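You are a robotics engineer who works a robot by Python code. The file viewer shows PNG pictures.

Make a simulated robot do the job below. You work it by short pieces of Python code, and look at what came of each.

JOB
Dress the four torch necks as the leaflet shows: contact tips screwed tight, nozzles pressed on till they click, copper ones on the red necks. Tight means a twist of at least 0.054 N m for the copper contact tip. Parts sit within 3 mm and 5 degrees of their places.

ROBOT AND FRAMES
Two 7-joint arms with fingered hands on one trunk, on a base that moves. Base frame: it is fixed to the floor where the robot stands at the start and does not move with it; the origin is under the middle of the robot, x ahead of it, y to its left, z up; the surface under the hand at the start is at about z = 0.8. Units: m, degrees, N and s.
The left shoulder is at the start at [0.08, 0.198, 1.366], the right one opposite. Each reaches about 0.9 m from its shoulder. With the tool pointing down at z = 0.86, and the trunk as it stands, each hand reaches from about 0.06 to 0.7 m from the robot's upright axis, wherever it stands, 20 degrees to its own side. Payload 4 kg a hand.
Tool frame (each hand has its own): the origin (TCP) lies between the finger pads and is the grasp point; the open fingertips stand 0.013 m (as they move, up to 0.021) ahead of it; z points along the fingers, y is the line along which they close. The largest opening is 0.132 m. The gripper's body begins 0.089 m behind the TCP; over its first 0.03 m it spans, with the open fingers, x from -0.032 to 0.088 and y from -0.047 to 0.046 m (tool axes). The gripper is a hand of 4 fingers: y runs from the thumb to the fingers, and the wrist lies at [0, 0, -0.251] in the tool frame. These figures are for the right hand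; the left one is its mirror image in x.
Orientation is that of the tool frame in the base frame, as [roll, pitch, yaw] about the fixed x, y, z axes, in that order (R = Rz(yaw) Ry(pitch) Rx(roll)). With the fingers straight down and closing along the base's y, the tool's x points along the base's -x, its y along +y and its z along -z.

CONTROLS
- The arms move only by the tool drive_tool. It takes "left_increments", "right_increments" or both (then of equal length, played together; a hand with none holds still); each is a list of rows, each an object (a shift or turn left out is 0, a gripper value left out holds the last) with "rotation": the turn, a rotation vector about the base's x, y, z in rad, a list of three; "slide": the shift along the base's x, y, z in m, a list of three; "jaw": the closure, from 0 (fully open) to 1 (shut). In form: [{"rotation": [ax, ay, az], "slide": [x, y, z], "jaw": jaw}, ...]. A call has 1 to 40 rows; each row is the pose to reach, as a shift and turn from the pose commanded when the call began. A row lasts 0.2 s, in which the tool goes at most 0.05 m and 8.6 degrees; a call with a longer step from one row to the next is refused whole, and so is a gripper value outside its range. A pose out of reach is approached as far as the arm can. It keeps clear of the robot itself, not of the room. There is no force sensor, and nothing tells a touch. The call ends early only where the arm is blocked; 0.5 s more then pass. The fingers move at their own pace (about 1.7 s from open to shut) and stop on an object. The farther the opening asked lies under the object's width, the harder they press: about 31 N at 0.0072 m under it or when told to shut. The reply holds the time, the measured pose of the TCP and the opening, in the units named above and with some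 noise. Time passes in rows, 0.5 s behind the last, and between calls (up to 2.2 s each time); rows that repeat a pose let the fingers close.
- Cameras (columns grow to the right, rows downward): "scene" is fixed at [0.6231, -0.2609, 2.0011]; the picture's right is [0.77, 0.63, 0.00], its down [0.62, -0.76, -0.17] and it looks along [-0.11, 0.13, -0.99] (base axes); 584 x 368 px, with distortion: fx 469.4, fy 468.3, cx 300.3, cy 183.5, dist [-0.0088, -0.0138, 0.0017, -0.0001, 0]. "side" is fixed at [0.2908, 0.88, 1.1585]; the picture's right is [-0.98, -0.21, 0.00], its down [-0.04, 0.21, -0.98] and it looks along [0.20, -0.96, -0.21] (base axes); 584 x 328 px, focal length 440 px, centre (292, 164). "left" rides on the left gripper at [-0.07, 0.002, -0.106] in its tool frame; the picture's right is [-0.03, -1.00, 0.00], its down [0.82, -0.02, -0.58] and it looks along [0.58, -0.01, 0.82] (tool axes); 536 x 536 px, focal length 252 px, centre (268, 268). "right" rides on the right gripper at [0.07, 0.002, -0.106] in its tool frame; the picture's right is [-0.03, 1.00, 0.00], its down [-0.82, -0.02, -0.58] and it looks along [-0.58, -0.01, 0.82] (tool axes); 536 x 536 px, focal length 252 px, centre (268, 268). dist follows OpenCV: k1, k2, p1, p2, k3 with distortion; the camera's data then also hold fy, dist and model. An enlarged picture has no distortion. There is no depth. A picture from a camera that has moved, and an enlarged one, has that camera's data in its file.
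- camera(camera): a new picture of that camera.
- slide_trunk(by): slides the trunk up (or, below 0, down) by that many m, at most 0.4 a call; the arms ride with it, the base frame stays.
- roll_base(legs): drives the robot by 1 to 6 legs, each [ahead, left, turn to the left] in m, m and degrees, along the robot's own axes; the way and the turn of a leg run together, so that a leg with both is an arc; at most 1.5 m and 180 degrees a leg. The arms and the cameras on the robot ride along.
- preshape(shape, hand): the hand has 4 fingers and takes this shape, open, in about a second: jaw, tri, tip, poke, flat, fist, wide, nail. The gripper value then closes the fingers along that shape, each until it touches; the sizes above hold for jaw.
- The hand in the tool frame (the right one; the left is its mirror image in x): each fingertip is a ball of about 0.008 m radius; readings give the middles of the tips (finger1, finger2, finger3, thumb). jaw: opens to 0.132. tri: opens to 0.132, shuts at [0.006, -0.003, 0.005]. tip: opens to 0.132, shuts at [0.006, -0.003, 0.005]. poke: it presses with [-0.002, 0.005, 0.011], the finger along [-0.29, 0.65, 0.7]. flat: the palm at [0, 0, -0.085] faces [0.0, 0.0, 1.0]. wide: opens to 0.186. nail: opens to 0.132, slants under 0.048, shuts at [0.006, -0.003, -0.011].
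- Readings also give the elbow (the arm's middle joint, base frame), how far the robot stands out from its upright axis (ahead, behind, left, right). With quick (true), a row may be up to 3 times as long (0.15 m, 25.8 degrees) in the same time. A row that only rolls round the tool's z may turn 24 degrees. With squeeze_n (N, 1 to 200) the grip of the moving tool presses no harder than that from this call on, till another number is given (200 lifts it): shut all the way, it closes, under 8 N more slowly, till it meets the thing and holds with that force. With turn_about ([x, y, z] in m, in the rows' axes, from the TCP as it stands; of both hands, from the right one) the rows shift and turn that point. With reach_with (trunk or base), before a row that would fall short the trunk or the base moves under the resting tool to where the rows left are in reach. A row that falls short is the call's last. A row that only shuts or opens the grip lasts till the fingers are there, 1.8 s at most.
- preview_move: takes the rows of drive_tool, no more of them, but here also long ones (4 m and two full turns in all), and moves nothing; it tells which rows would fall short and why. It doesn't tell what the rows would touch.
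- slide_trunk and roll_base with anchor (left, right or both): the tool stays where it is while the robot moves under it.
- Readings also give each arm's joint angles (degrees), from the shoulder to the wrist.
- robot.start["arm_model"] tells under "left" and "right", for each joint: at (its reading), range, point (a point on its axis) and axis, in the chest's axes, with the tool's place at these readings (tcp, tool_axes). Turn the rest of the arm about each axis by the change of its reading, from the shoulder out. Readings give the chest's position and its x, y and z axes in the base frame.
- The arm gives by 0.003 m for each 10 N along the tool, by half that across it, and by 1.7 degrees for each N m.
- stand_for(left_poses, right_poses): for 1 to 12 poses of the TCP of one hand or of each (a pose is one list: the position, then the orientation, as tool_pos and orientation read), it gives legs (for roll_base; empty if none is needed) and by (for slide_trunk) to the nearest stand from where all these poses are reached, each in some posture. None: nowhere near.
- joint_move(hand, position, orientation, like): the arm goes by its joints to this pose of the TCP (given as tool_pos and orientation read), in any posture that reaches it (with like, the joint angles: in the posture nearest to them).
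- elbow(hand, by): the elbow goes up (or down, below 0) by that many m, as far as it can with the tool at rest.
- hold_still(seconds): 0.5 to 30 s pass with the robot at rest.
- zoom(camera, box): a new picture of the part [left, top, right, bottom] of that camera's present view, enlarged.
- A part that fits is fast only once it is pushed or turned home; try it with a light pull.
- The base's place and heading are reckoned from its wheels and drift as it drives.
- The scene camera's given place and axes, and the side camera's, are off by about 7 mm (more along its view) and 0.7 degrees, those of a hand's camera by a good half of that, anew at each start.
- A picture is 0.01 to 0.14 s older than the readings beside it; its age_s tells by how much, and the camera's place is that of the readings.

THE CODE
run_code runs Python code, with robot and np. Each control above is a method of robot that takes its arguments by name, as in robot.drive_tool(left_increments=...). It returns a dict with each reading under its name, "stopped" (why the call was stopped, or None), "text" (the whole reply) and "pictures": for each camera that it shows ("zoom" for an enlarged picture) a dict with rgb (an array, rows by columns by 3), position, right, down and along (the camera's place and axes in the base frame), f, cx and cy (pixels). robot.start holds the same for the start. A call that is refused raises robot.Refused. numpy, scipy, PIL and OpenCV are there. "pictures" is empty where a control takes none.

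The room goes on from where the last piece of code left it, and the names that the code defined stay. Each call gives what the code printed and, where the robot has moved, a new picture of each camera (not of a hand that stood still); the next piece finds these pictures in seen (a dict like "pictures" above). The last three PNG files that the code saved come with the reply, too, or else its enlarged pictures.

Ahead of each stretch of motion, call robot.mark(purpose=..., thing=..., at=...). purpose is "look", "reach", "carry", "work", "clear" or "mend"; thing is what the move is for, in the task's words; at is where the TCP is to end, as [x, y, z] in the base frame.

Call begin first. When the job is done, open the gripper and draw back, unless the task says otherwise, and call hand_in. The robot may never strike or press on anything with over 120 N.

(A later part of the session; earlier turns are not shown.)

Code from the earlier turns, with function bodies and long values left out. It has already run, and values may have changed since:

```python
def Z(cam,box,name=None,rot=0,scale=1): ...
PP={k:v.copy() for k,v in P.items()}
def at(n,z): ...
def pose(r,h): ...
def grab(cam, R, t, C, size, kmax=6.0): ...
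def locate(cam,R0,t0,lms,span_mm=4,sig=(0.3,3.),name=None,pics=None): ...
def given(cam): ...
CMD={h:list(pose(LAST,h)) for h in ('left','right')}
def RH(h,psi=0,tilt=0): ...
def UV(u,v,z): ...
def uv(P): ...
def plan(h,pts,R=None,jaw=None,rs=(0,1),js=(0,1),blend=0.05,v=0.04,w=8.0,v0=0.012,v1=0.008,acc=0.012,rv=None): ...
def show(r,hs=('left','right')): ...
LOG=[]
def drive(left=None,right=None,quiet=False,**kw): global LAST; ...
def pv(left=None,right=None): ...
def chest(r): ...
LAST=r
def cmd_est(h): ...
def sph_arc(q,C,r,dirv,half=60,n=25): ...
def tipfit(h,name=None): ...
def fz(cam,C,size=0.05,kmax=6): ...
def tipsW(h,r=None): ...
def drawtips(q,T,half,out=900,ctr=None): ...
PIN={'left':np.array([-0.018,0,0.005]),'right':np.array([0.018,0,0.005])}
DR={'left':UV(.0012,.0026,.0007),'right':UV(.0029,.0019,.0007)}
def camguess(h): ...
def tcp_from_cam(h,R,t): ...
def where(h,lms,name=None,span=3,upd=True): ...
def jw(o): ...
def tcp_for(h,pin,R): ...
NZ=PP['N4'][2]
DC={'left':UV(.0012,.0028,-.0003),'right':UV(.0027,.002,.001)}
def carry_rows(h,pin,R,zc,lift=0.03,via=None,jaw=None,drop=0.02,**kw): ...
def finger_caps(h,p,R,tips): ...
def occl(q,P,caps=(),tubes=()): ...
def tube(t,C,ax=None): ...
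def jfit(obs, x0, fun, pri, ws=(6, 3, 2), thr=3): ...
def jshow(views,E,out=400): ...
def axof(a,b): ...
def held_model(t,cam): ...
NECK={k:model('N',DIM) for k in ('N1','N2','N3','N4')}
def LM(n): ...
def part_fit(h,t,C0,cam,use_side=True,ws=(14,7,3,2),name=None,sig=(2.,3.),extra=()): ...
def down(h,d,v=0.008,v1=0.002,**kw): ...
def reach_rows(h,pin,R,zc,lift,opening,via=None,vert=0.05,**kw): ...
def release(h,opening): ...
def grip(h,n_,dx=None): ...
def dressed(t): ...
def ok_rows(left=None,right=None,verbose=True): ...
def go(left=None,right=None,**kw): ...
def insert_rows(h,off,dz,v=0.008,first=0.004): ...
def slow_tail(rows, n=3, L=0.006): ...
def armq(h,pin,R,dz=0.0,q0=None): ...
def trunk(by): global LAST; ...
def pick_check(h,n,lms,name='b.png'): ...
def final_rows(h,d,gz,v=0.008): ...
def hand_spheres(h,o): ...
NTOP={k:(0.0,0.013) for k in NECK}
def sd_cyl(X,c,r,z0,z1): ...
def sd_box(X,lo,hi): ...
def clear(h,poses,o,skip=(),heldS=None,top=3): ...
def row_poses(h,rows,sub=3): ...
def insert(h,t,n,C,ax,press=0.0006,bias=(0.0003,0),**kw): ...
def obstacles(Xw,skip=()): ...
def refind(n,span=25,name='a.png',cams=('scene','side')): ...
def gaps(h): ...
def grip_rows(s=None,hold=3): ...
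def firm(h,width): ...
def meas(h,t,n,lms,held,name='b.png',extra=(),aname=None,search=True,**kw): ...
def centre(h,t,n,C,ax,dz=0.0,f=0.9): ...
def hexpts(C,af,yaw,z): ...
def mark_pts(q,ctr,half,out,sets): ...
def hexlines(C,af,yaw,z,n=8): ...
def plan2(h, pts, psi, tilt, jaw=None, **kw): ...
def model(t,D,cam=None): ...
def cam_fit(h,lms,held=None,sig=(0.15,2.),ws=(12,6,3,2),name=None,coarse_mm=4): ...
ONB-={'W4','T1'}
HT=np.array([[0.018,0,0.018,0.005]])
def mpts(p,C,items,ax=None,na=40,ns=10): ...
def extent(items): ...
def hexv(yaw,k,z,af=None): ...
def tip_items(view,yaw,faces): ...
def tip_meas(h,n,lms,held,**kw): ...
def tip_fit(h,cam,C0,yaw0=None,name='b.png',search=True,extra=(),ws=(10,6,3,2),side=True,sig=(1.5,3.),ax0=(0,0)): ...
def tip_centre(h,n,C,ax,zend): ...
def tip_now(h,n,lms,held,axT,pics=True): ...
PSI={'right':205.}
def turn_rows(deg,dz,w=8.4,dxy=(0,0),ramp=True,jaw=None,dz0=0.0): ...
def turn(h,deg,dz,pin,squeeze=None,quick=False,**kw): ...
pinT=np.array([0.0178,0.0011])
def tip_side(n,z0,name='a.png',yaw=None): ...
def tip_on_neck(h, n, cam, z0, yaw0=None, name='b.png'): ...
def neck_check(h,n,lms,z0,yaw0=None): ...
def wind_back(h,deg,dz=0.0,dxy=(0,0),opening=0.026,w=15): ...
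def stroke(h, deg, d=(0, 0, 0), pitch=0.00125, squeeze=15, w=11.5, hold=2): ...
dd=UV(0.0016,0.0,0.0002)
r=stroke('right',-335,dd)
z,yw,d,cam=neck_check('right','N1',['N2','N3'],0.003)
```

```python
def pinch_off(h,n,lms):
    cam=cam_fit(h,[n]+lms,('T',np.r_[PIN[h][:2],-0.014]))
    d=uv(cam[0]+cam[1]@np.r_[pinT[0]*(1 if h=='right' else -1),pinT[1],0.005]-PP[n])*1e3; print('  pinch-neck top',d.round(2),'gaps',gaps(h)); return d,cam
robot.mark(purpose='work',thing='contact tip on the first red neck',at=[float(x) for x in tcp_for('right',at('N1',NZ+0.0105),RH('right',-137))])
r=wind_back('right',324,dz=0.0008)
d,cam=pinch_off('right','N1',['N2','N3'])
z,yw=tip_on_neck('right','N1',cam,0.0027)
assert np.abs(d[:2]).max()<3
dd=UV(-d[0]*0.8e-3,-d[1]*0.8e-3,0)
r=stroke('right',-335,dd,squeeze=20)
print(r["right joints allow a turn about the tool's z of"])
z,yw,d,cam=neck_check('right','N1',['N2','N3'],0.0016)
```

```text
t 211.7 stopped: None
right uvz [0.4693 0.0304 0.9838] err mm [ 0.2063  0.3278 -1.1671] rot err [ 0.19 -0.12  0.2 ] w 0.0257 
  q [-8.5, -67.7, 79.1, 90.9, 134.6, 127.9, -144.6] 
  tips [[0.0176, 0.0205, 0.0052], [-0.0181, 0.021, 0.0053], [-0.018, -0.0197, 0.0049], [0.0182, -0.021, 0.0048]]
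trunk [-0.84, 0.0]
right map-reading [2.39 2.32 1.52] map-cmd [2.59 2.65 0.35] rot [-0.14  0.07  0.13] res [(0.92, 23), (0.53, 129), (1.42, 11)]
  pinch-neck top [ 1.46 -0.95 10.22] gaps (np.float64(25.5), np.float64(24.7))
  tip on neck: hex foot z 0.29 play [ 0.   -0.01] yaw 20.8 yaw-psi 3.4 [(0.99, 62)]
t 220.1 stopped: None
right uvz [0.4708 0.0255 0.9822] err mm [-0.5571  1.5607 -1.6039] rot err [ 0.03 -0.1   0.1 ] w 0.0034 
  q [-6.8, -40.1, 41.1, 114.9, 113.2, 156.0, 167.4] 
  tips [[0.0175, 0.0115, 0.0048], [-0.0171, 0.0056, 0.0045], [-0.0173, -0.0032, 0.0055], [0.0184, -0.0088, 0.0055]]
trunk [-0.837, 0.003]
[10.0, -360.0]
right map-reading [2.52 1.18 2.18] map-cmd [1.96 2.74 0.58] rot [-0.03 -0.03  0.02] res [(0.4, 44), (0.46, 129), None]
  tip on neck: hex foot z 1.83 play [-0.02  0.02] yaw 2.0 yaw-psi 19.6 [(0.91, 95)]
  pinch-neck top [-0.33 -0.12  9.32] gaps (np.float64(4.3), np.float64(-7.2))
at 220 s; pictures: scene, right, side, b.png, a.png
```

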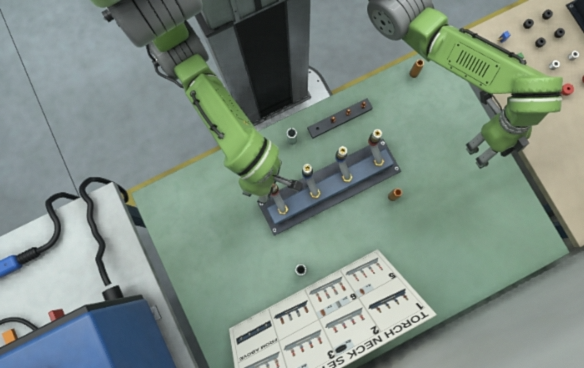

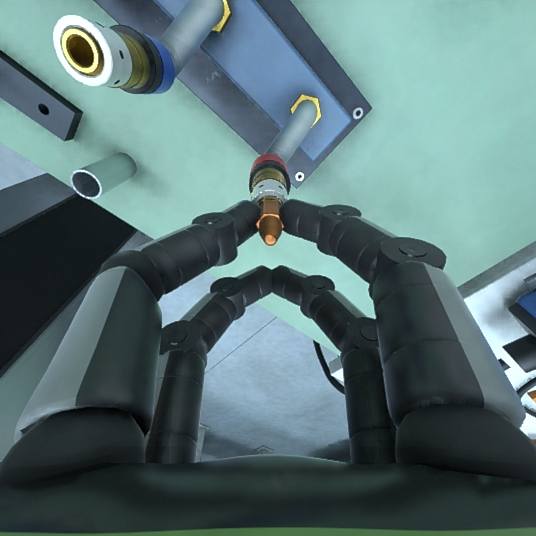

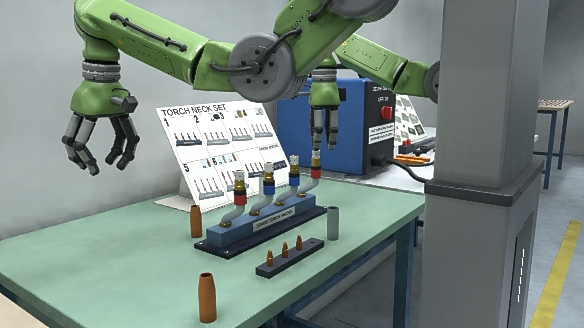

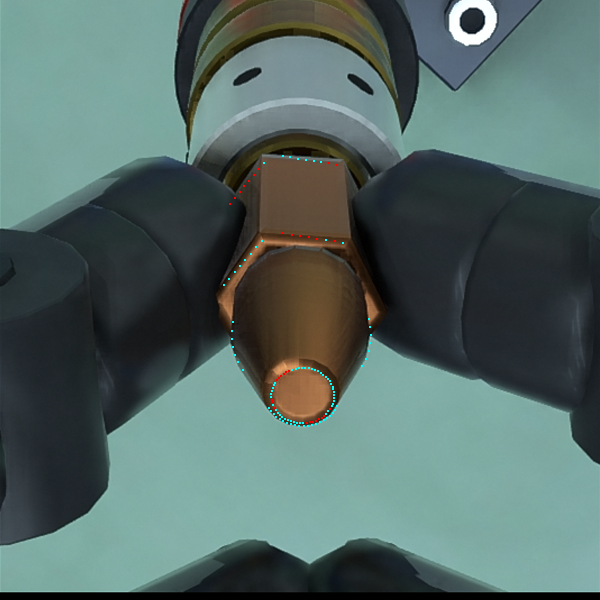

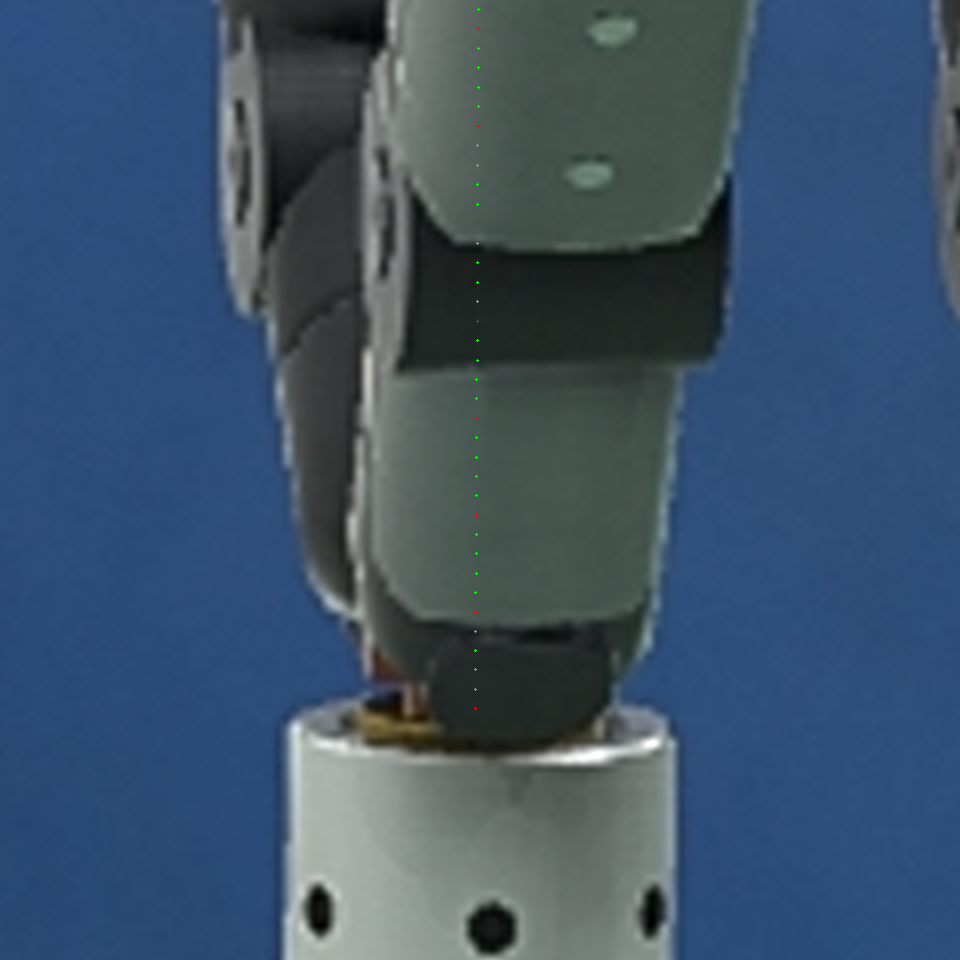

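```python
robot.mark(purpose='work',thing='contact tip on the first red neck',at=[float(x) for x in tcp_for('right',at('N1',NZ+0.011),RH('right',-135))])
r=wind_back('right',345,dz=0.0023)
d,cam=pinch_off('right','N1',['N2','N3'])
assert np.abs(d[:2]).max()<3
dd=UV(-d[0]*0.8e-3,-d[1]*0.8e-3,float(np.clip(12.0-d[2],-1,1))*1e-3)
r=stroke('right',-340,dd,squeeze=25)
print(r["right joints allow a turn about the tool's z of"])
z,yw,d,cam=neck_check('right','N1',['N2','N3'],0.0007)
```

```text
t 226.7 stopped: None
right uvz [0.4704 0.0274 0.9858] err mm [ 1.4355 -0.5213 -0.3039] rot err [0.09 0.3  0.2 ] w 0.026 
  q [-7.8, -67.6, 79.6, 91.2, 133.2, 129.8, -156.6] 
  tips [[0.0178, 0.0214, 0.0053], [-0.0184, 0.021, 0.005], [-0.0185, -0.0205, 0.0057], [0.0182, -0.0216, 0.0052]]
trunk [-0.837, 0.003]
right map-reading [0.73 2.73 1.65] map-cmd [2.16 2.21 1.35] rot [-0.04 -0.08  0.15] res [(0.52, 45), (0.57, 130), None]
  pinch-neck top [-0.16 -0.67 12.27] gaps (np.float64(27.0), np.float64(25.5))
t 235.3 stopped: None
right uvz [0.473  0.0247 0.9843] err mm [ 0.4112  1.4057 -0.3538] rot err [0.07 0.35 0.1 ] w 0.0022 
  q [-7.0, -36.7, 37.1, 117.5, 104.9, 164.8, 154.4] 
  tips [[0.0172, 0.0117, 0.0053], [-0.0176, 0.0052, 0.0039], [-0.0183, -0.0044, 0.0048], [0.018, -0.0082, 0.0054]]
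trunk [-0.834, 0.006]
[10.0, -350.0]
right map-reading [1.44 1.84 1.61] map-cmd [1.86 3.25 1.26] rot [-0.04 -0.01  0.02] res [(0.3, 44), (0.38, 132), None]
  tip on neck: hex foot z 0.7 play [-0.  0.] yaw 14.4 yaw-psi 27.0 [(1.05, 98)]
  pinch-neck top [-0.35  0.91 10.72] gaps (np.float64(3.9), np.float64(-6.4))
at 235 s; pictures: scene, right, side, b.png, a.png
```

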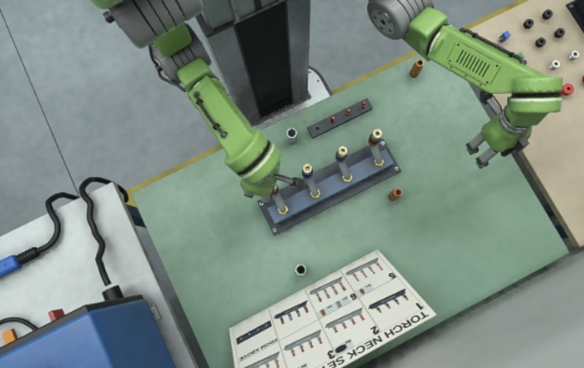

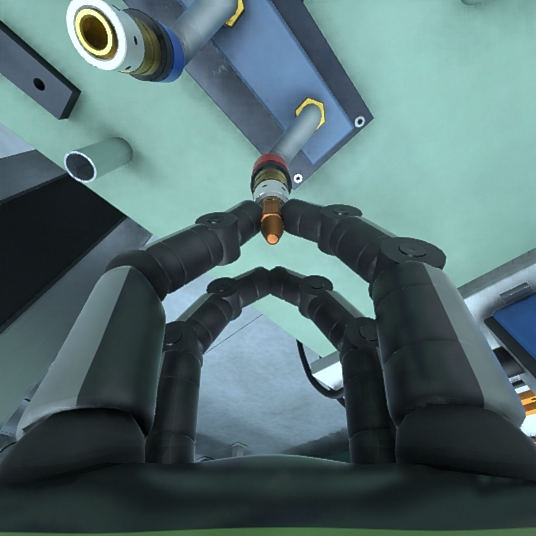

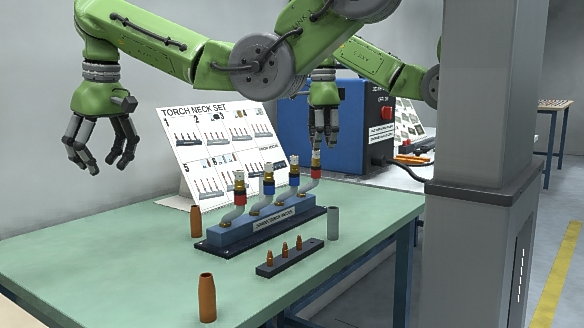

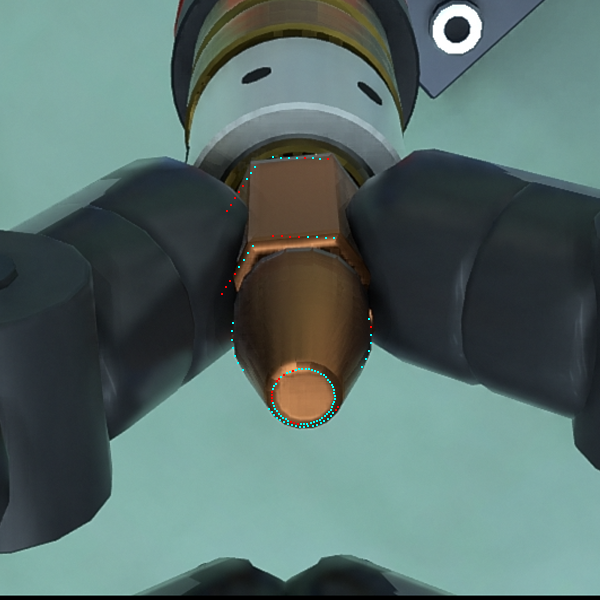

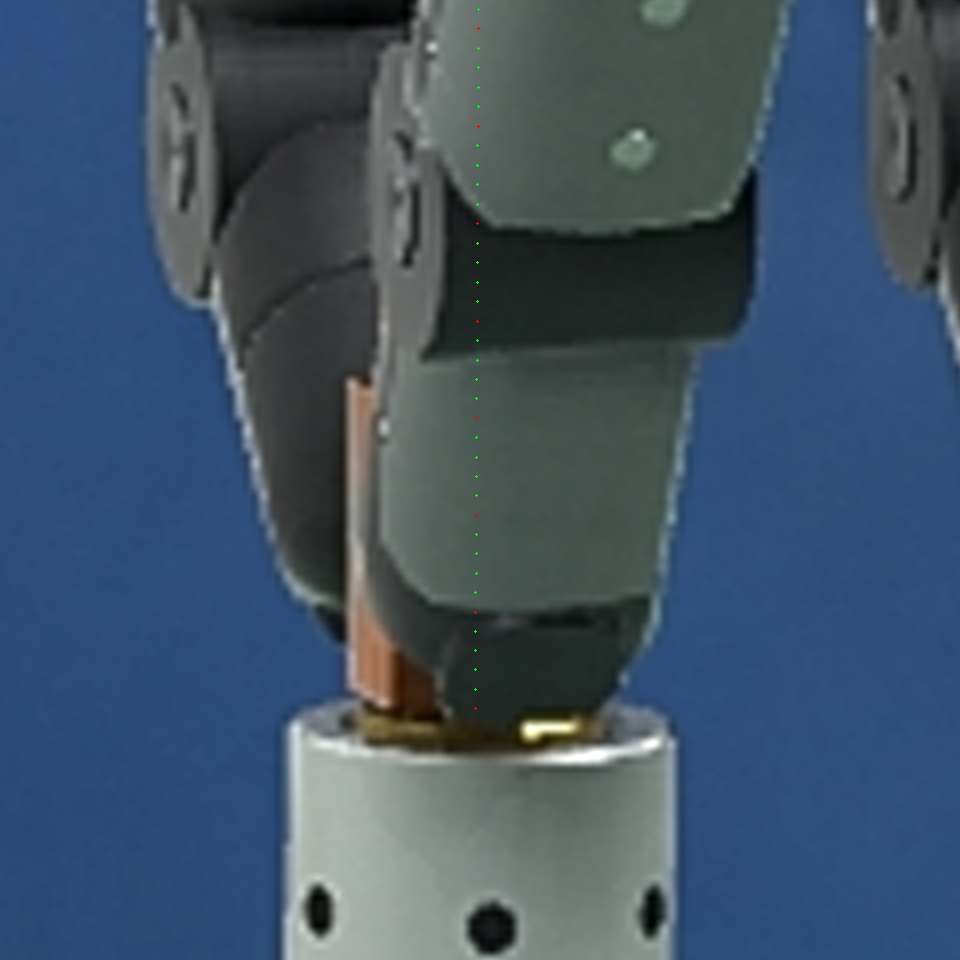

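```python
robot.mark(purpose='work',thing='contact tip on the first red neck',at=[float(x) for x in tcp_for('right',at('N1',NZ+0.0105),RH('right',-60))])
r=wind_back('right',300,dz=0.0005)
d,cam=pinch_off('right','N1',['N2','N3'])
assert np.abs(d[:2]).max()<3
dd=UV(-d[0]*0.8e-3,-d[1]*0.8e-3,float(np.clip(11.2-d[2],-1,1))*1e-3)
r=stroke('right',-240,dd,squeeze=200,w=10,pitch=0.001)
print(r["right joints allow a turn about the tool's z of"])
z,yw,d,cam=neck_check('right','N1',['N2','N3'],0.0)
```

```text
t 241.3 stopped: None
right uvz [0.4692 0.0417 0.9852] err mm [0.9428 1.0821 0.0462] rot err [0.06 0.08 0.2 ] w 0.0274 
  q [-11.4, -58.0, 67.4, 99.0, 126.8, 139.0, -119.5] 
  tips [[0.0183, 0.0211, 0.005], [-0.0182, 0.0213, 0.0046], [-0.0184, -0.0206, 0.0047], [0.0178, -0.0209, 0.005]]
trunk [-0.836, 0.004]
right map-reading [1.75 1.81 1.21] map-cmd [2.69 2.9  1.26] rot [-0.02 -0.08  0.11] res [(0.34, 45), (0.44, 31), (0.43, 46)]
  pinch-neck top [ 0.53  0.57 11.3 ] gaps (np.float64(26.0), np.float64(25.9))
t 248.7 stopped: None
right uvz [0.4886 0.0259 0.9866] err mm [-0.6874  8.057   2.2098] rot err [0.42 0.15 0.2 ] w 0.0 
  q [-5.5, -42.8, 50.8, 106.1, 117.3, 151.8, 105.1] 
  tips [[0.0177, 0.0076, 0.0049], [-0.0184, 0.004, 0.0053], [-0.018, -0.0051, 0.0045], [0.0212, 0.0028, -0.0003]]
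trunk [-0.836, 0.004]
[70.0, -290.0]
right map-reading [1.51 2.54 1.71] map-cmd [ 0.82 10.59  3.92] rot [ 0.01  0.01 -0.02] res [(0.36, 44), (0.33, 44), None]
  tip on neck: hex foot z 0.7 play [0.01 0.  ] yaw 48.2 yaw-psi 0.8 [(1.61, 72)]
  pinch-neck top [-1.85  7.8  13.35] gaps (np.float64(-11.2), np.float64(-6.9))
at 249 s; pictures: scene, right, side, b.png, a.png
```

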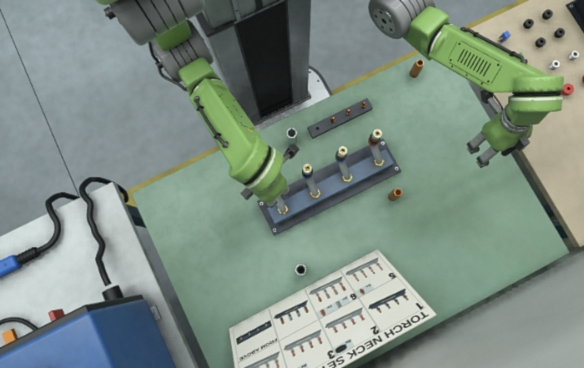

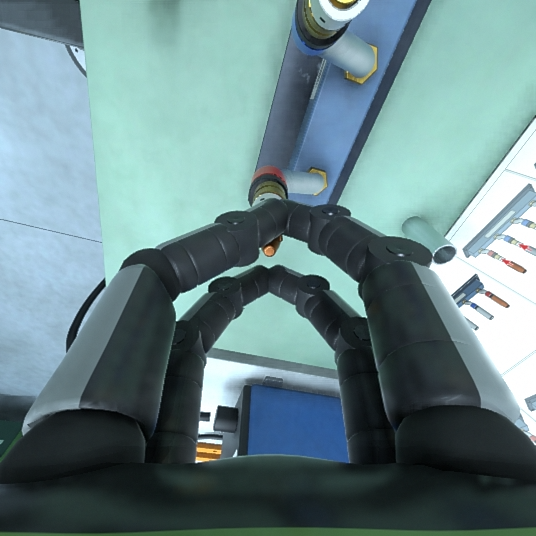

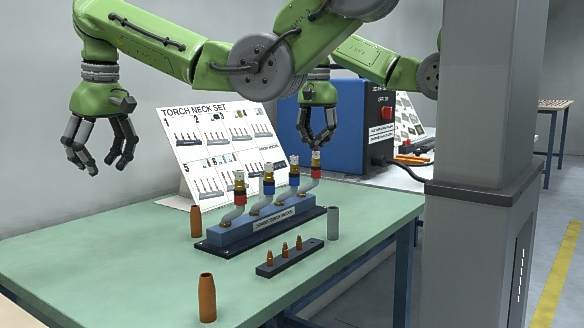

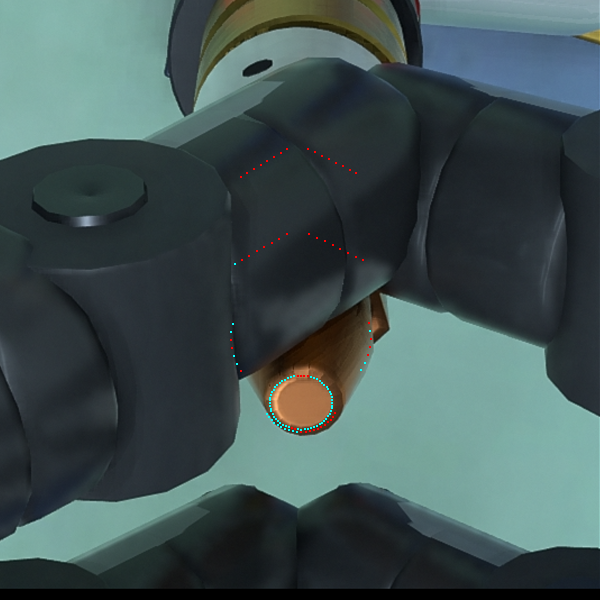

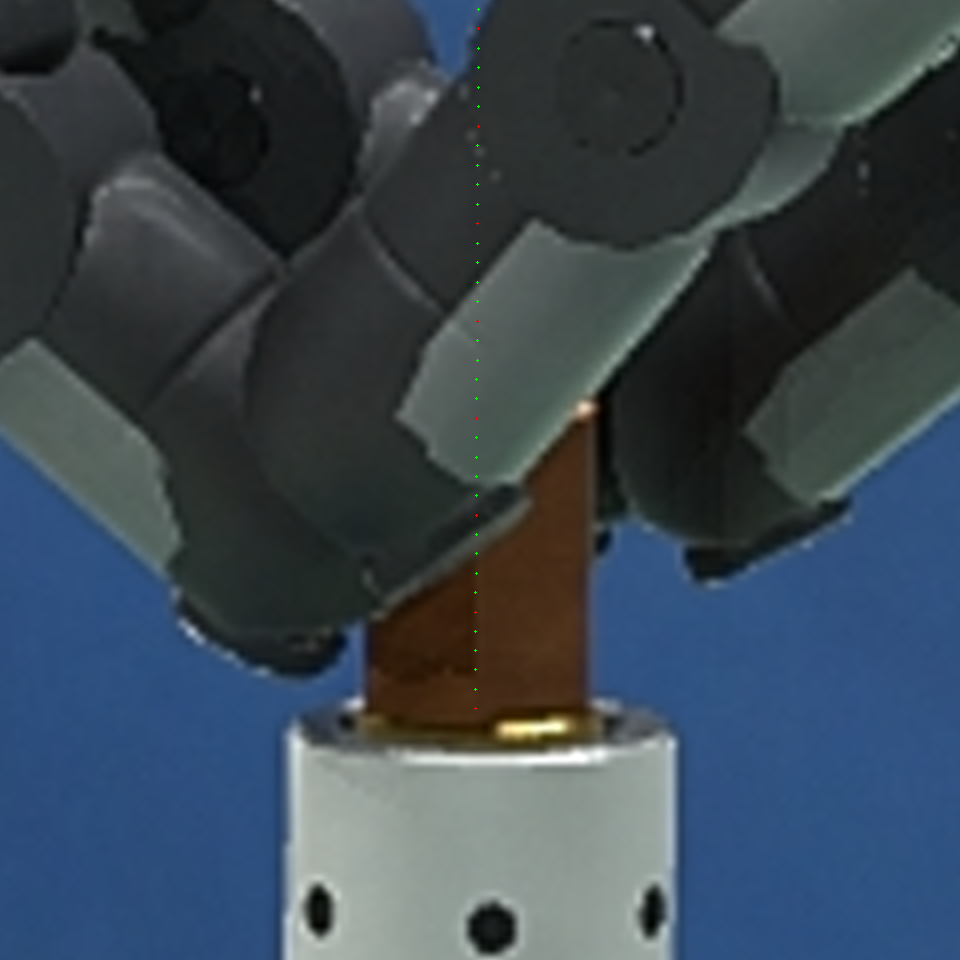

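```python
rs=[robot.camera(camera='right') for i in range(4)]
print(rs[0].keys()); print(rs[0]['text'][:600])
for x in rs: print(x.get('t'),x.get('right_tool_pos'),x.get('right_fingertips'))
print(LAST['text'])
Z('side',(285,110,345,175),'a.png')
```

```text
dict_keys(['stopped', 'text', 'taken', 'pictures'])
taken
None None None
None None None
None None None
None None None
t: 248.7
left_tool_pos: [0.7901, 0.1886, 0.9987]
left_orientation: [179.7, -9.6, -24.7]
left_grip_width: 0.0352
left_shape: tri
left_fingertips: [[-0.0178, 0.0249, 0.0051], [0.0186, 0.0246, 0.0045], [0.0184, -0.0248, 0.0046], [-0.0182, -0.025, 0.0049]]
left_joint angles: [17.2, -22.8, 60.9, 74.4, 136.2, 129.7, 26.7]
left_elbow: [0.4581, 0.2425, 1.1633]
right_tool_pos: [0.4547, -0.1806, 0.9866]
right_orientation: [-179.8, -0.4, 82.9]
right_grip_width: 0.0
right_shape: jaw
right_fingertips: [[0.0177, 0.0076, 0.0049], [-0.0184, 0.004, 0.0053], [-0.018, -0.0051, 0.0045], [0.0212, 0.0028, -0.0003]]
right_joint angles: [-5.5, -42.8, 50.8, 106.1, 117.3, 151.8, 105.1]
right_elbow: [0.1782, -0.0887, 1.1451]
right joints allow a turn about the tool's z of: [70.0, -290.0]
trunk travel left (down, up): [-0.836, 0.004]
robot x, y, heading: [0.2358, 0.107, -24.6]
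stands out: [0.498, 0.275, 0.372, 0.275]
chest position: [0.2392, 0.1095, 1.4294]
chest axes: [[0.9093, -0.416, -0.0006], [0.416, 0.9093, -0.0035], [0.002, 0.0029, 1.0]]
at 249 s; pictures: a.png
```

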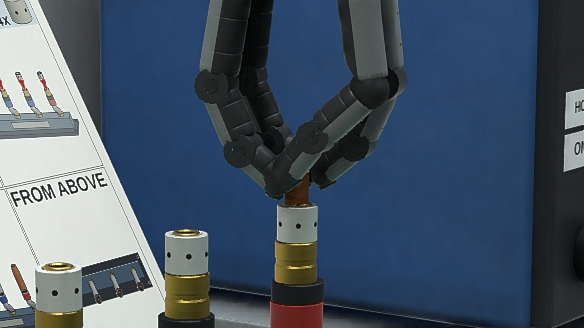

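```python
h='right'; ex=CMD[h][1][:,0]
robot.mark(purpose='mend',thing='contact tip on the first red neck',at=[float(x) for x in CMD[h][0]])
rows=[{'slide':(ex*0.005).tolist(),'jaw':jw(0.026)}]+[{'slide':(ex*s).tolist()} for s in (0.008,0.008,0.006,0.003,0.001,0.0)]
r=go(right=rows)
z,yw,d,cam=neck_check('right','N1',['N2','N3'],0.0)
```

```text
t 250.4 stopped: None
right uvz [0.49   0.0177 0.9841] err mm [ 0.7892 -0.1795 -0.2902] rot err [ 0.11  0.09 -0.  ] w 0.0254 
  q [-5.0, -42.5, 50.5, 106.0, 117.1, 151.5, 104.7] 
  tips [[0.0176, 0.021, 0.005], [-0.0178, 0.0205, 0.0046], [-0.0174, -0.0218, 0.0057], [0.0191, -0.0227, 0.0055]]
trunk [-0.836, 0.004]
right map-reading [1.07 3.13 2.08] map-cmd [1.86 2.95 1.79] rot [ 0.02 -0.01  0.01] res [(0.27, 47), (0.35, 32), None]
  tip on neck: hex foot z 0.92 play [0.01 0.01] yaw 7.3 yaw-psi 19.9 [(1.06, 98)]
  pinch-neck top [-0.73  0.16 11.14] gaps (np.float64(27.7), np.float64(26.3))
at 250 s; pictures: scene, right, side, b.png, a.png
```

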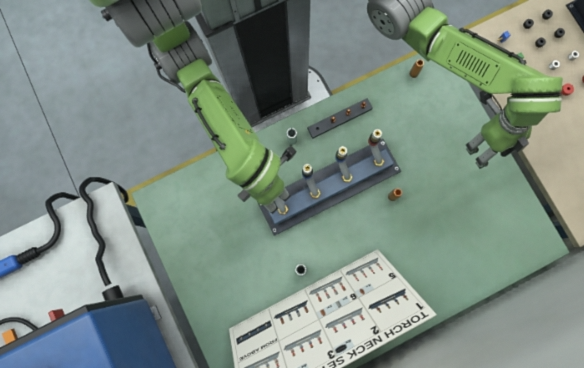

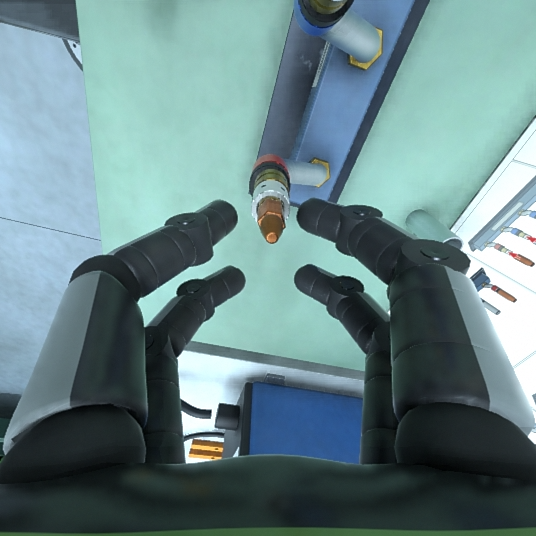

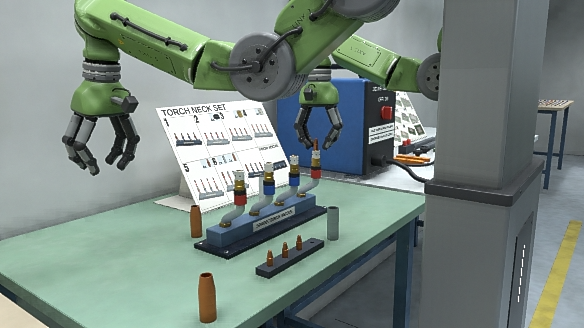

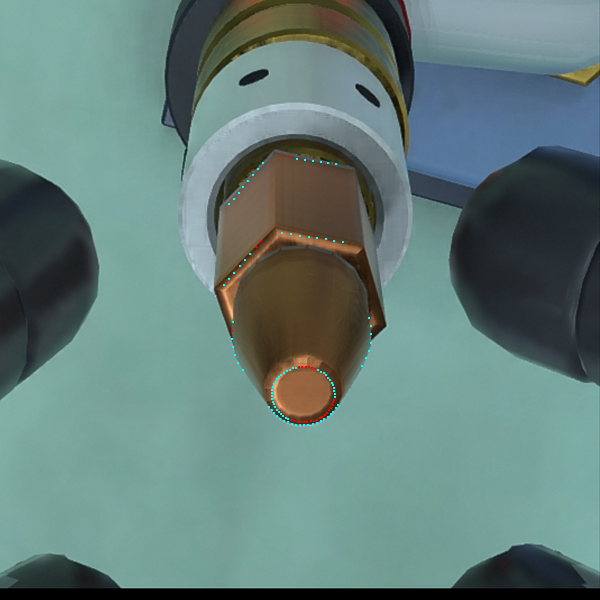

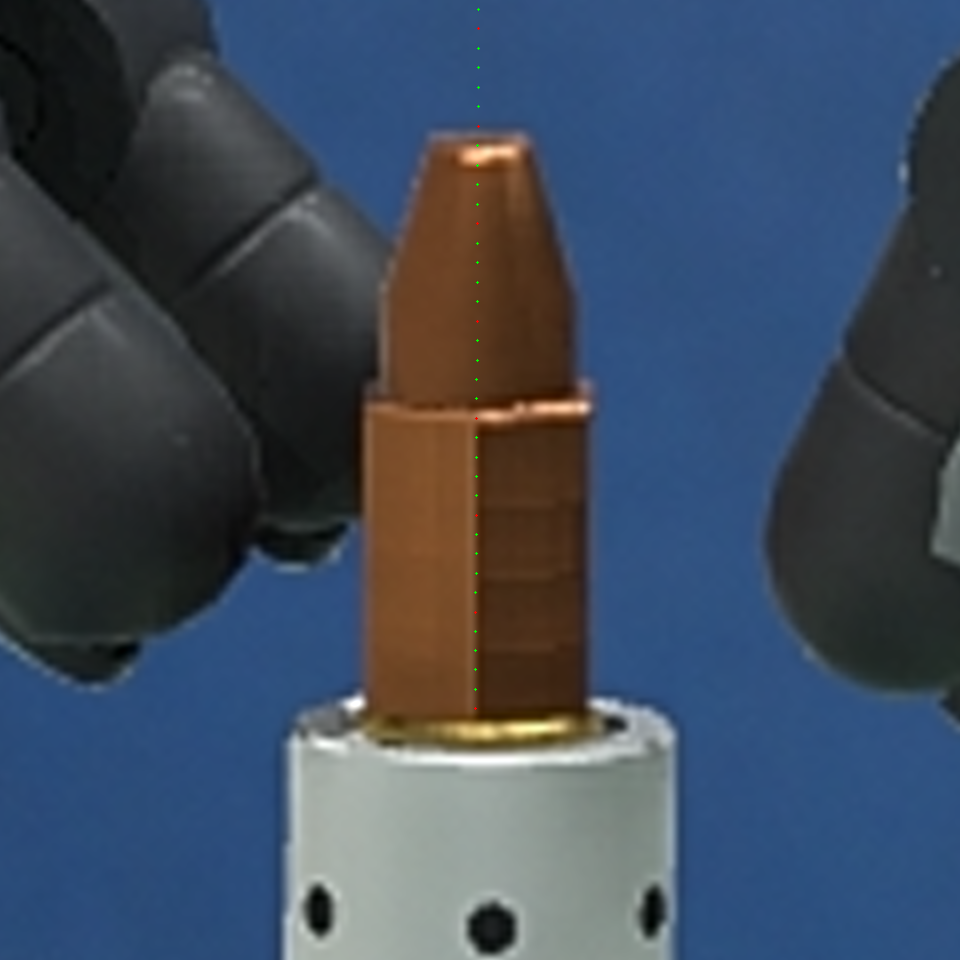

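```python
dd=UV(-d[0]*0.8e-3,-d[1]*0.8e-3,0)
robot.mark(purpose='work',thing='contact tip on the first red neck',at=[float(x) for x in CMD['right'][0]])
r=stroke('right',-28,dd,squeeze=20,w=5,pitch=0.0,hold=3)
print(r['text'])
z,yw,d,cam=neck_check('right','N1',['N2','N3'],0.0005)
```

```text
t 254.1 stopped: None
right uvz [0.4815 0.0193 0.9832] err mm [ 0.2527  1.596  -1.1902] rot err [-0.02  0.14  0.5 ] w 0.003 
  q [-5.3, -39.5, 43.6, 111.7, 112.7, 156.3, 128.3] 
  tips [[0.0186, 0.0117, 0.0048], [-0.0178, 0.0064, 0.0041], [-0.0176, -0.0034, 0.0042], [0.0167, -0.0084, 0.0051]]
trunk [-0.836, 0.004]
t: 254.1
left_tool_pos: [0.789, 0.1876, 0.9996]
left_orientation: [179.8, -9.6, -24.9]
left_grip_width: 0.0352
left_shape: tri
left_fingertips: [[-0.0178, 0.0249, 0.0051], [0.0186, 0.0246, 0.0045], [0.0184, -0.0248, 0.0046], [-0.0182, -0.025, 0.0049]]
left_joint angles: [17.4, -22.7, 60.8, 74.3, 136.3, 129.7, 26.6]
left_elbow: [0.4581, 0.2425, 1.1633]
right_tool_pos: [0.4455, -0.1836, 0.9832]
right_orientation: [-179.9, 0.1, 55.2]
right_grip_width: 0.003
right_shape: jaw
right_fingertips: [[0.0186, 0.0117, 0.0048], [-0.0178, 0.0064, 0.0041], [-0.0176, -0.0034, 0.0042], [0.0167, -0.0084, 0.0051]]
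right_joint angles: [-5.3, -39.5, 43.6, 111.7, 112.7, 156.3, 128.3]
right_elbow: [0.171, -0.0865, 1.1344]
right joints allow a turn about the tool's z of: [50.0, -320.0]
trunk travel left (down, up): [-0.836, 0.004]
robot x, y, heading: [0.2356, 0.107, -24.6]
stands out: [0.498, 0.275, 0.37, 0.275]
chest position: [0.2383, 0.1055, 1.4289]
chest axes: [[0.9092, -0.4163, -0.0005], [0.4163, 0.9092, -0.0007], [0.0008, 0.0004, 1.0]]
right map-reading [1.65 1.82 1.77] map-cmd [1.9  3.41 0.58] rot [ 0.    0.1  -0.16] res [(0.35, 42), (1.27, 32), None]
  tip on neck: hex foot z -0.33 play [ 0.01 -0.  ] yaw 2.1 yaw-psi 42.7 [(0.89, 79)]
  pinch-neck top [-0.32  0.52  9.86] gaps (np.float64(4.1), np.float64(-6.2))
at 254 s; pictures: scene, right, side, b.png, a.png
```

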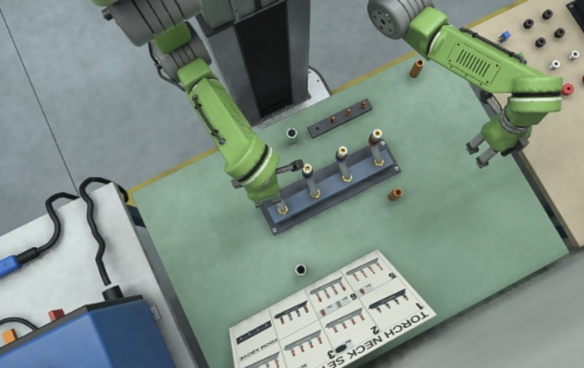

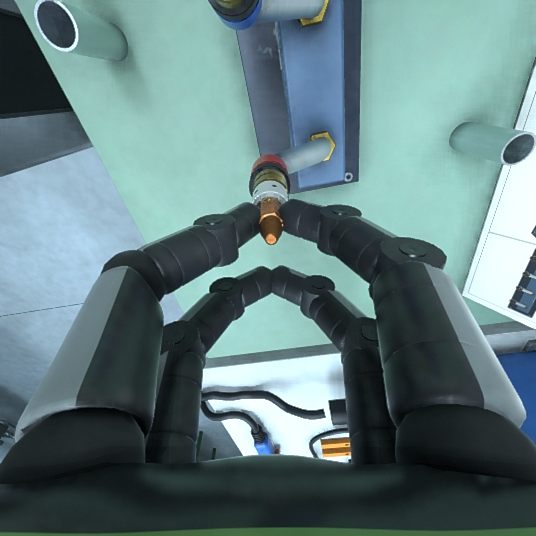

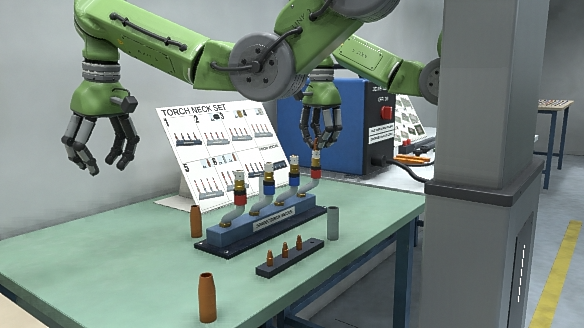

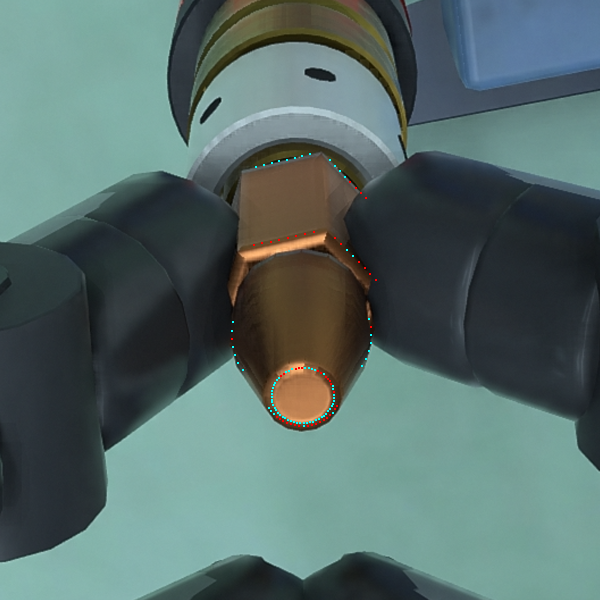

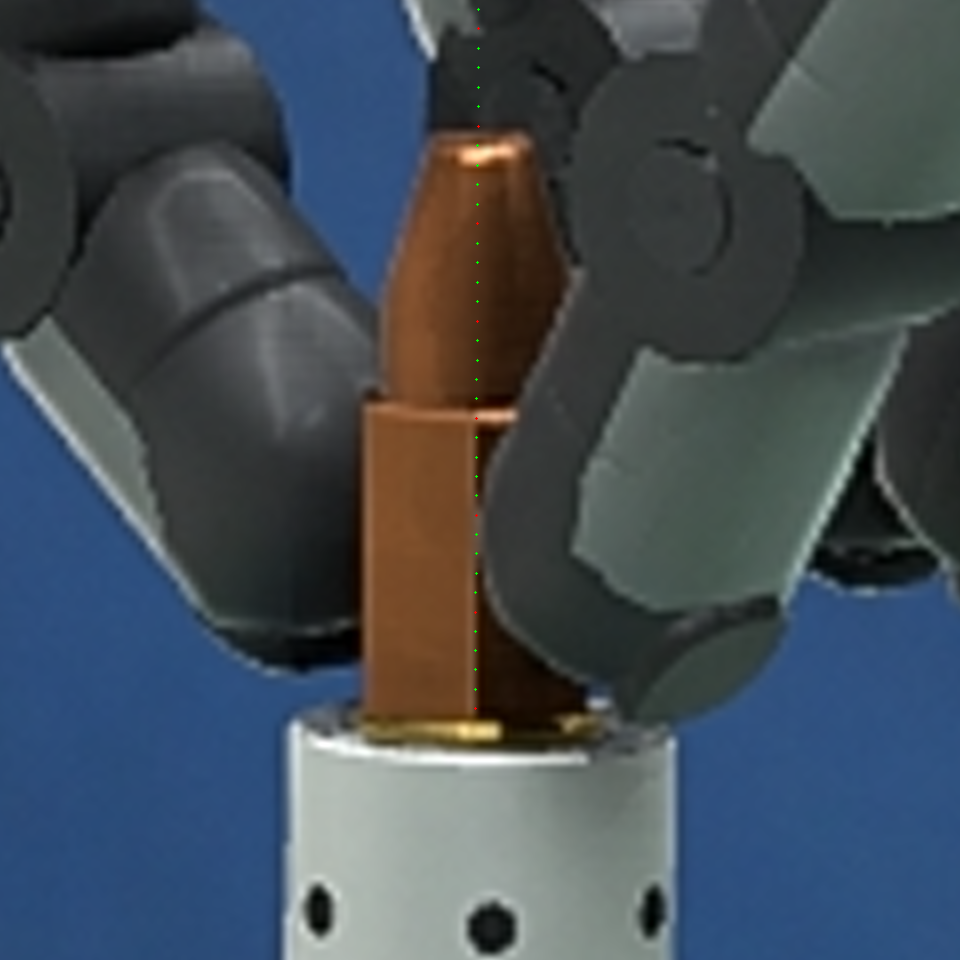

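```python
print(ONB,NTOP,HT,DC,DR); print(NECK.keys() if isinstance(NECK,dict) else NECK)
for r_ in LOG[-22:]: print(r_['t'],uv(np.array(r_['right_tool_pos'])).round(4),r_['right_orientation'],r_['right_joint angles'],r_['right_grip_width'])
```

```text
{'T4', 'C1', 'T2', 'G2', 'G1', 'C2', 'T3'} {'N1': (0, 0.01), 'N2': (0, 0.01), 'N3': (0, 0.01), 'N4': (0, 0.01)} [[0.018 0.    0.018 0.005]] {'left': array([0.0021, 0.0012, 0.001 ]), 'right': array([0.0016, 0.0015, 0.001 ])} {'left': array([0.0026, 0.0021, 0.0005]), 'right': array([0.0027, 0.0012, 0.0012])}
dict_keys(['N1', 'N2', 'N3', 'N4'])
159.0 [0.3711 0.1962 0.8261] [179.9, 0.1, 46.4] [-59.6, -57.7, 69.1, 93.5, 131.3, 132.2, -149.9] 0.0241
161.5 [0.3707 0.1962 0.8291] [179.9, 0.1, 46.4] [-59.5, -57.7, 69.5, 93.2, 131.1, 132.6, -150.3] 0.0035
163.7 [0.3728 0.1977 0.9747] [179.9, 0.1, 46.4] [-59.5, -57.9, 69.8, 93.0, 131.1, 132.5, -150.2] 0.0034
168.8 [0.4712 0.0265 0.999 ] [-179.9, -0.1, 0.3] [-8.0, -61.8, 72.8, 97.3, 127.2, 138.5, -159.9] 0.0034
170.5 [0.4712 0.0263 0.9989] [-179.9, -0.1, 0.3] [-8.0, -61.8, 72.8, 97.3, 127.2, 138.5, -159.9] 0.0034
172.7 [0.4711 0.0265 0.999 ] [-179.9, -0.1, 0.3] [-8.0, -61.8, 72.8, 97.3, 127.2, 138.5, -159.9] 0.0034
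176.3 [0.4716 0.0268 0.9989] [-179.9, -0.1, 0.3] [-8.0, -61.8, 72.8, 97.3, 127.2, 138.5, -159.9] 0.003
177.8 [0.4703 0.0296 0.9929] [-179.9, -0.1, 0.3] [-8.4, -61.1, 71.1, 97.5, 128.1, 137.2, -158.5] 0.0032
179.7 [0.4688 0.0285 0.9882] [-179.9, -0.2, 0.3] [-8.3, -60.5, 69.7, 97.8, 129.1, 135.9, -157.7] 0.003
181.0 [0.4693 0.0295 0.9869] [179.9, -0.5, 0.5] [-8.2, -60.4, 69.3, 98.1, 129.4, 135.4, -157.4] 0.0033
184.8 [0.4884 0.0528 0.9862] [-179.9, -0.3, -119.3] [-13.5, -42.3, 51.4, 104.7, 117.4, 150.6, -44.1] 0.0032
190.5 [0.4756 0.0211 0.9855] [179.8, 0.1, 35.6] [-5.9, -33.4, 31.8, 120.1, 104.5, 165.2, 140.3] 0.0034
196.8 [0.4682 0.027  0.985 ] [-179.9, 0.1, 4.0] [-8.1, -65.7, 76.3, 93.1, 132.7, 130.6, -157.8] 0.0269
205.5 [0.4744 0.0209 0.9843] [-179.8, 0.2, 28.7] [-6.2, -34.6, 34.0, 118.6, 104.8, 165.0, 147.6] 0.0045
211.7 [0.4693 0.0304 0.9838] [-179.8, -0.1, -7.1] [-8.5, -67.7, 79.1, 90.9, 134.6, 127.9, -144.6] 0.0257
220.1 [0.4708 0.0255 0.9822] [-180.0, -0.1, 17.8] [-6.8, -40.1, 41.1, 114.9, 113.2, 156.0, 167.4] 0.0034
226.7 [0.4704 0.0274 0.9858] [-179.9, 0.3, 2.9] [-7.8, -67.6, 79.6, 91.2, 133.2, 129.8, -156.6] 0.026
235.3 [0.473  0.0247 0.9843] [-179.8, 0.3, 22.8] [-7.0, -36.7, 37.1, 117.5, 104.9, 164.8, 154.4] 0.0022
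241.3 [0.4692 0.0417 0.9852] [-180.0, 0.1, -37.1] [-11.4, -58.0, 67.4, 99.0, 126.8, 139.0, -119.5] 0.0274
248.7 [0.4886 0.0259 0.9866] [-179.8, -0.4, 82.9] [-5.5, -42.8, 50.8, 106.1, 117.3, 151.8, 105.1] 0.0
250.4 [0.49   0.0177 0.9841] [-179.9, -0.1, 82.7] [-5.0, -42.5, 50.5, 106.0, 117.1, 151.5, 104.7] 0.0254
254.1 [0.4815 0.0193 0.9832] [-179.9, 0.1, 55.2] [-5.3, -39.5, 43.6, 111.7, 112.7, 156.3, 128.3] 0.003
at 254 s; pictures: none, as the robot has not moved
```

```python
for n in ['T2','T3','T4']:
    for psi in (225,240,255,270):
        e,q=armq('right',at(n,0.8255),RH('right',psi),q0=[-60,-57,69,93,131,132,-150]); print(n,psi,round(e,2),np.round(q))
for n in ['N2','N3','N4']:
    for psi in (210,225,240,255,-90,-120):
        e,q=armq('right',at(n,NZ+0.012),RH('right',psi),q0=[-30,-60,70,97,130,135,-150 if psi>0 else 150]); print(n,psi,round(e,2),np.round(q))
```

```text
T2 225 0.0 [ -66.  -35.   46.   76.  147.  105. -103.]
T2 240 0.0 [ -65.  -35.   47.   75.  147.  105. -118.]
T2 255 0.0 [ -64.  -36.   48.   74.  147.  105. -134.]
T2 270 0.0 [ -63.  -36.   49.   73.  147.  104. -150.]
T3 225 0.0 [ -69.  -26.   44.   70.  146.  106. -100.]
T3 240 0.0 [ -68.  -27.   45.   69.  146.  106. -115.]
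T3 255 0.0 [ -67.  -27.   46.   68.  147.  106. -131.]
T3 270 0.0 [ -67.  -27.   47.   67.  147.  105. -147.]
T4 225 0.0 [-72. -16.  40.  64. 146. 106. -97.]
T4 240 0.0 [ -71.  -17.   42.   63.  146.  106. -113.]
T4 255 0.0 [ -70.  -17.   43.   62.  147.  106. -128.]
T4 270 0.0 [ -69.  -18.   43.   61.  147.  105. -144.]
N2 210 0.0 [ -29.  -53.   70.   91.  128.  138. -144.]
N2 225 0.0 [ -28.  -55.   73.   88.  129.  136. -158.]
N2 240 0.0 [ -27.  -58.   78.   85.  131.  133. -172.]
N2 255 0.0 [-26. -32.  41. 109. 106. 164. 147.]
N2 -90 0.0 [-25. -51.  71.  88. 128. 138. 153.]
N2 -120 0.0 [-27. -40.  51. 103. 115. 154. 172.]
N3 210 0.0 [ -44.  -39.   68.   81.  125.  142. -131.]
N3 225 0.0 [ -43.  -41.   71.   79.  126.  140. -146.]
N3 240 0.0 [ -42.  -42.   73.   77.  128.  138. -160.]
N3 255 0.0 [ -41.  -47.   81.   70.  132.  132. -172.]
N3 -90 0.0 [-41. -38.  68.  80. 125. 141. 166.]
N3 -120 14.68 [-40. -24.  42. 100. 107. 164. 172.]
N4 210 0.0 [ -54.  -21.   61.   70.  124.  143. -122.]
N4 225 0.0 [ -53.  -23.   64.   69.  125.  141. -137.]
N4 240 0.0 [ -52.  -24.   66.   66.  127.  139. -151.]
N4 255 0.0 [ -52.  -25.   68.   64.  128.  138. -166.]
N4 -90 0.0 [-51. -17.  55.  75. 121. 147. 172.]
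N4 -120 43.6 [-48.  -7.  33.  92. 108. 164. 172.]
at 254 s; pictures: none, as the robot has not moved
```

```python
TZ=0.8252
def to_tip_rows(n,psi,hover=0.008,lift=0.04,w=14.0):
    h='right'; R=RH(h,psi); g=tcp_for(h,at(n,TZ+hover),R)-DC[h]; p0=CMD[h][0]; zt=p0[2]+lift+0.012
    pts=[np.r_[p0[:2],zt],np.r_[g[:2],zt],g]
    rows=plan2(h,pts,(PSI[h],psi),(0,0),None,rs=(0.06,0.72),blend=[0.018,0.07],v=0.035,w=w,v0=0.008,v1=0.002,acc=0.005)
    return rows
NTOP['N1']=(0.0295,0.0064)
rows=to_tip_rows('T2',252); print(len(rows), ok_rows(right=rows))
print(clear('right',row_poses('right',rows),0.026,skip=('T2',),top=6))
print(clear('right',row_poses('right',rows)[15:],0.026,skip=('T2',),top=6))
```

```text
35 True
[('N1', 4, 0), ('rack', 10, 104), ('T3', 29, 99), ('N3', 43, 92), ('G1', 53, 101), ('N2', 56, 27)]
[('rack', 10, 89), ('N1', 25, 0), ('T3', 29, 84), ('N3', 43, 77), ('G1', 53, 86), ('N2', 56, 12)]
at 254 s; pictures: scene, side
```

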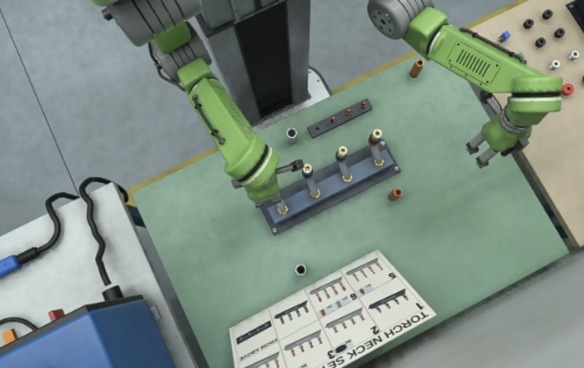

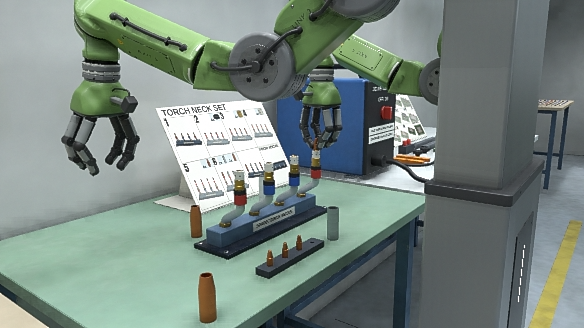

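```python
robot.mark(purpose='clear',thing='contact tip on the first red neck',at=[float(x) for x in CMD['right'][0]])
release('right',0.026)
rows=to_tip_rows('T2',244)
robot.mark(purpose='reach',thing='second contact tip',at=[float(x) for x in tcp_for('right',at('T2',TZ),RH('right',244))])
r=go(right=rows,quick=True); PSI['right']=244
cam,d=pick_check('right','T2',['T3','T4','N3'])
```

```text
t 262.5 stopped: None
right uvz [0.3691 0.2429 0.837 ] err mm [ 0.6072  0.0836 -0.2   ] rot err [-0.2   0.09  0.1 ] w 0.0276 
  q [-64.8, -40.4, 56.4, 69.9, 147.3, 103.9, -121.8] 
  tips [[0.0181, 0.0215, 0.0051], [-0.0178, 0.0207, 0.0047], [-0.0183, -0.0212, 0.0051], [0.0185, -0.0208, 0.0049]]
trunk [-0.839, 0.001]
right map-reading [0.75 3.78 2.36] map-cmd [1.36 3.87 2.16] rot [ 0.06 -0.06  0.11] res [(1.01, 74), (0.84, 85), None, None]
pinch - part foot (mm) [ 0.5732  1.8462 32.9017]
at 263 s; pictures: scene, right, side, b.png
```

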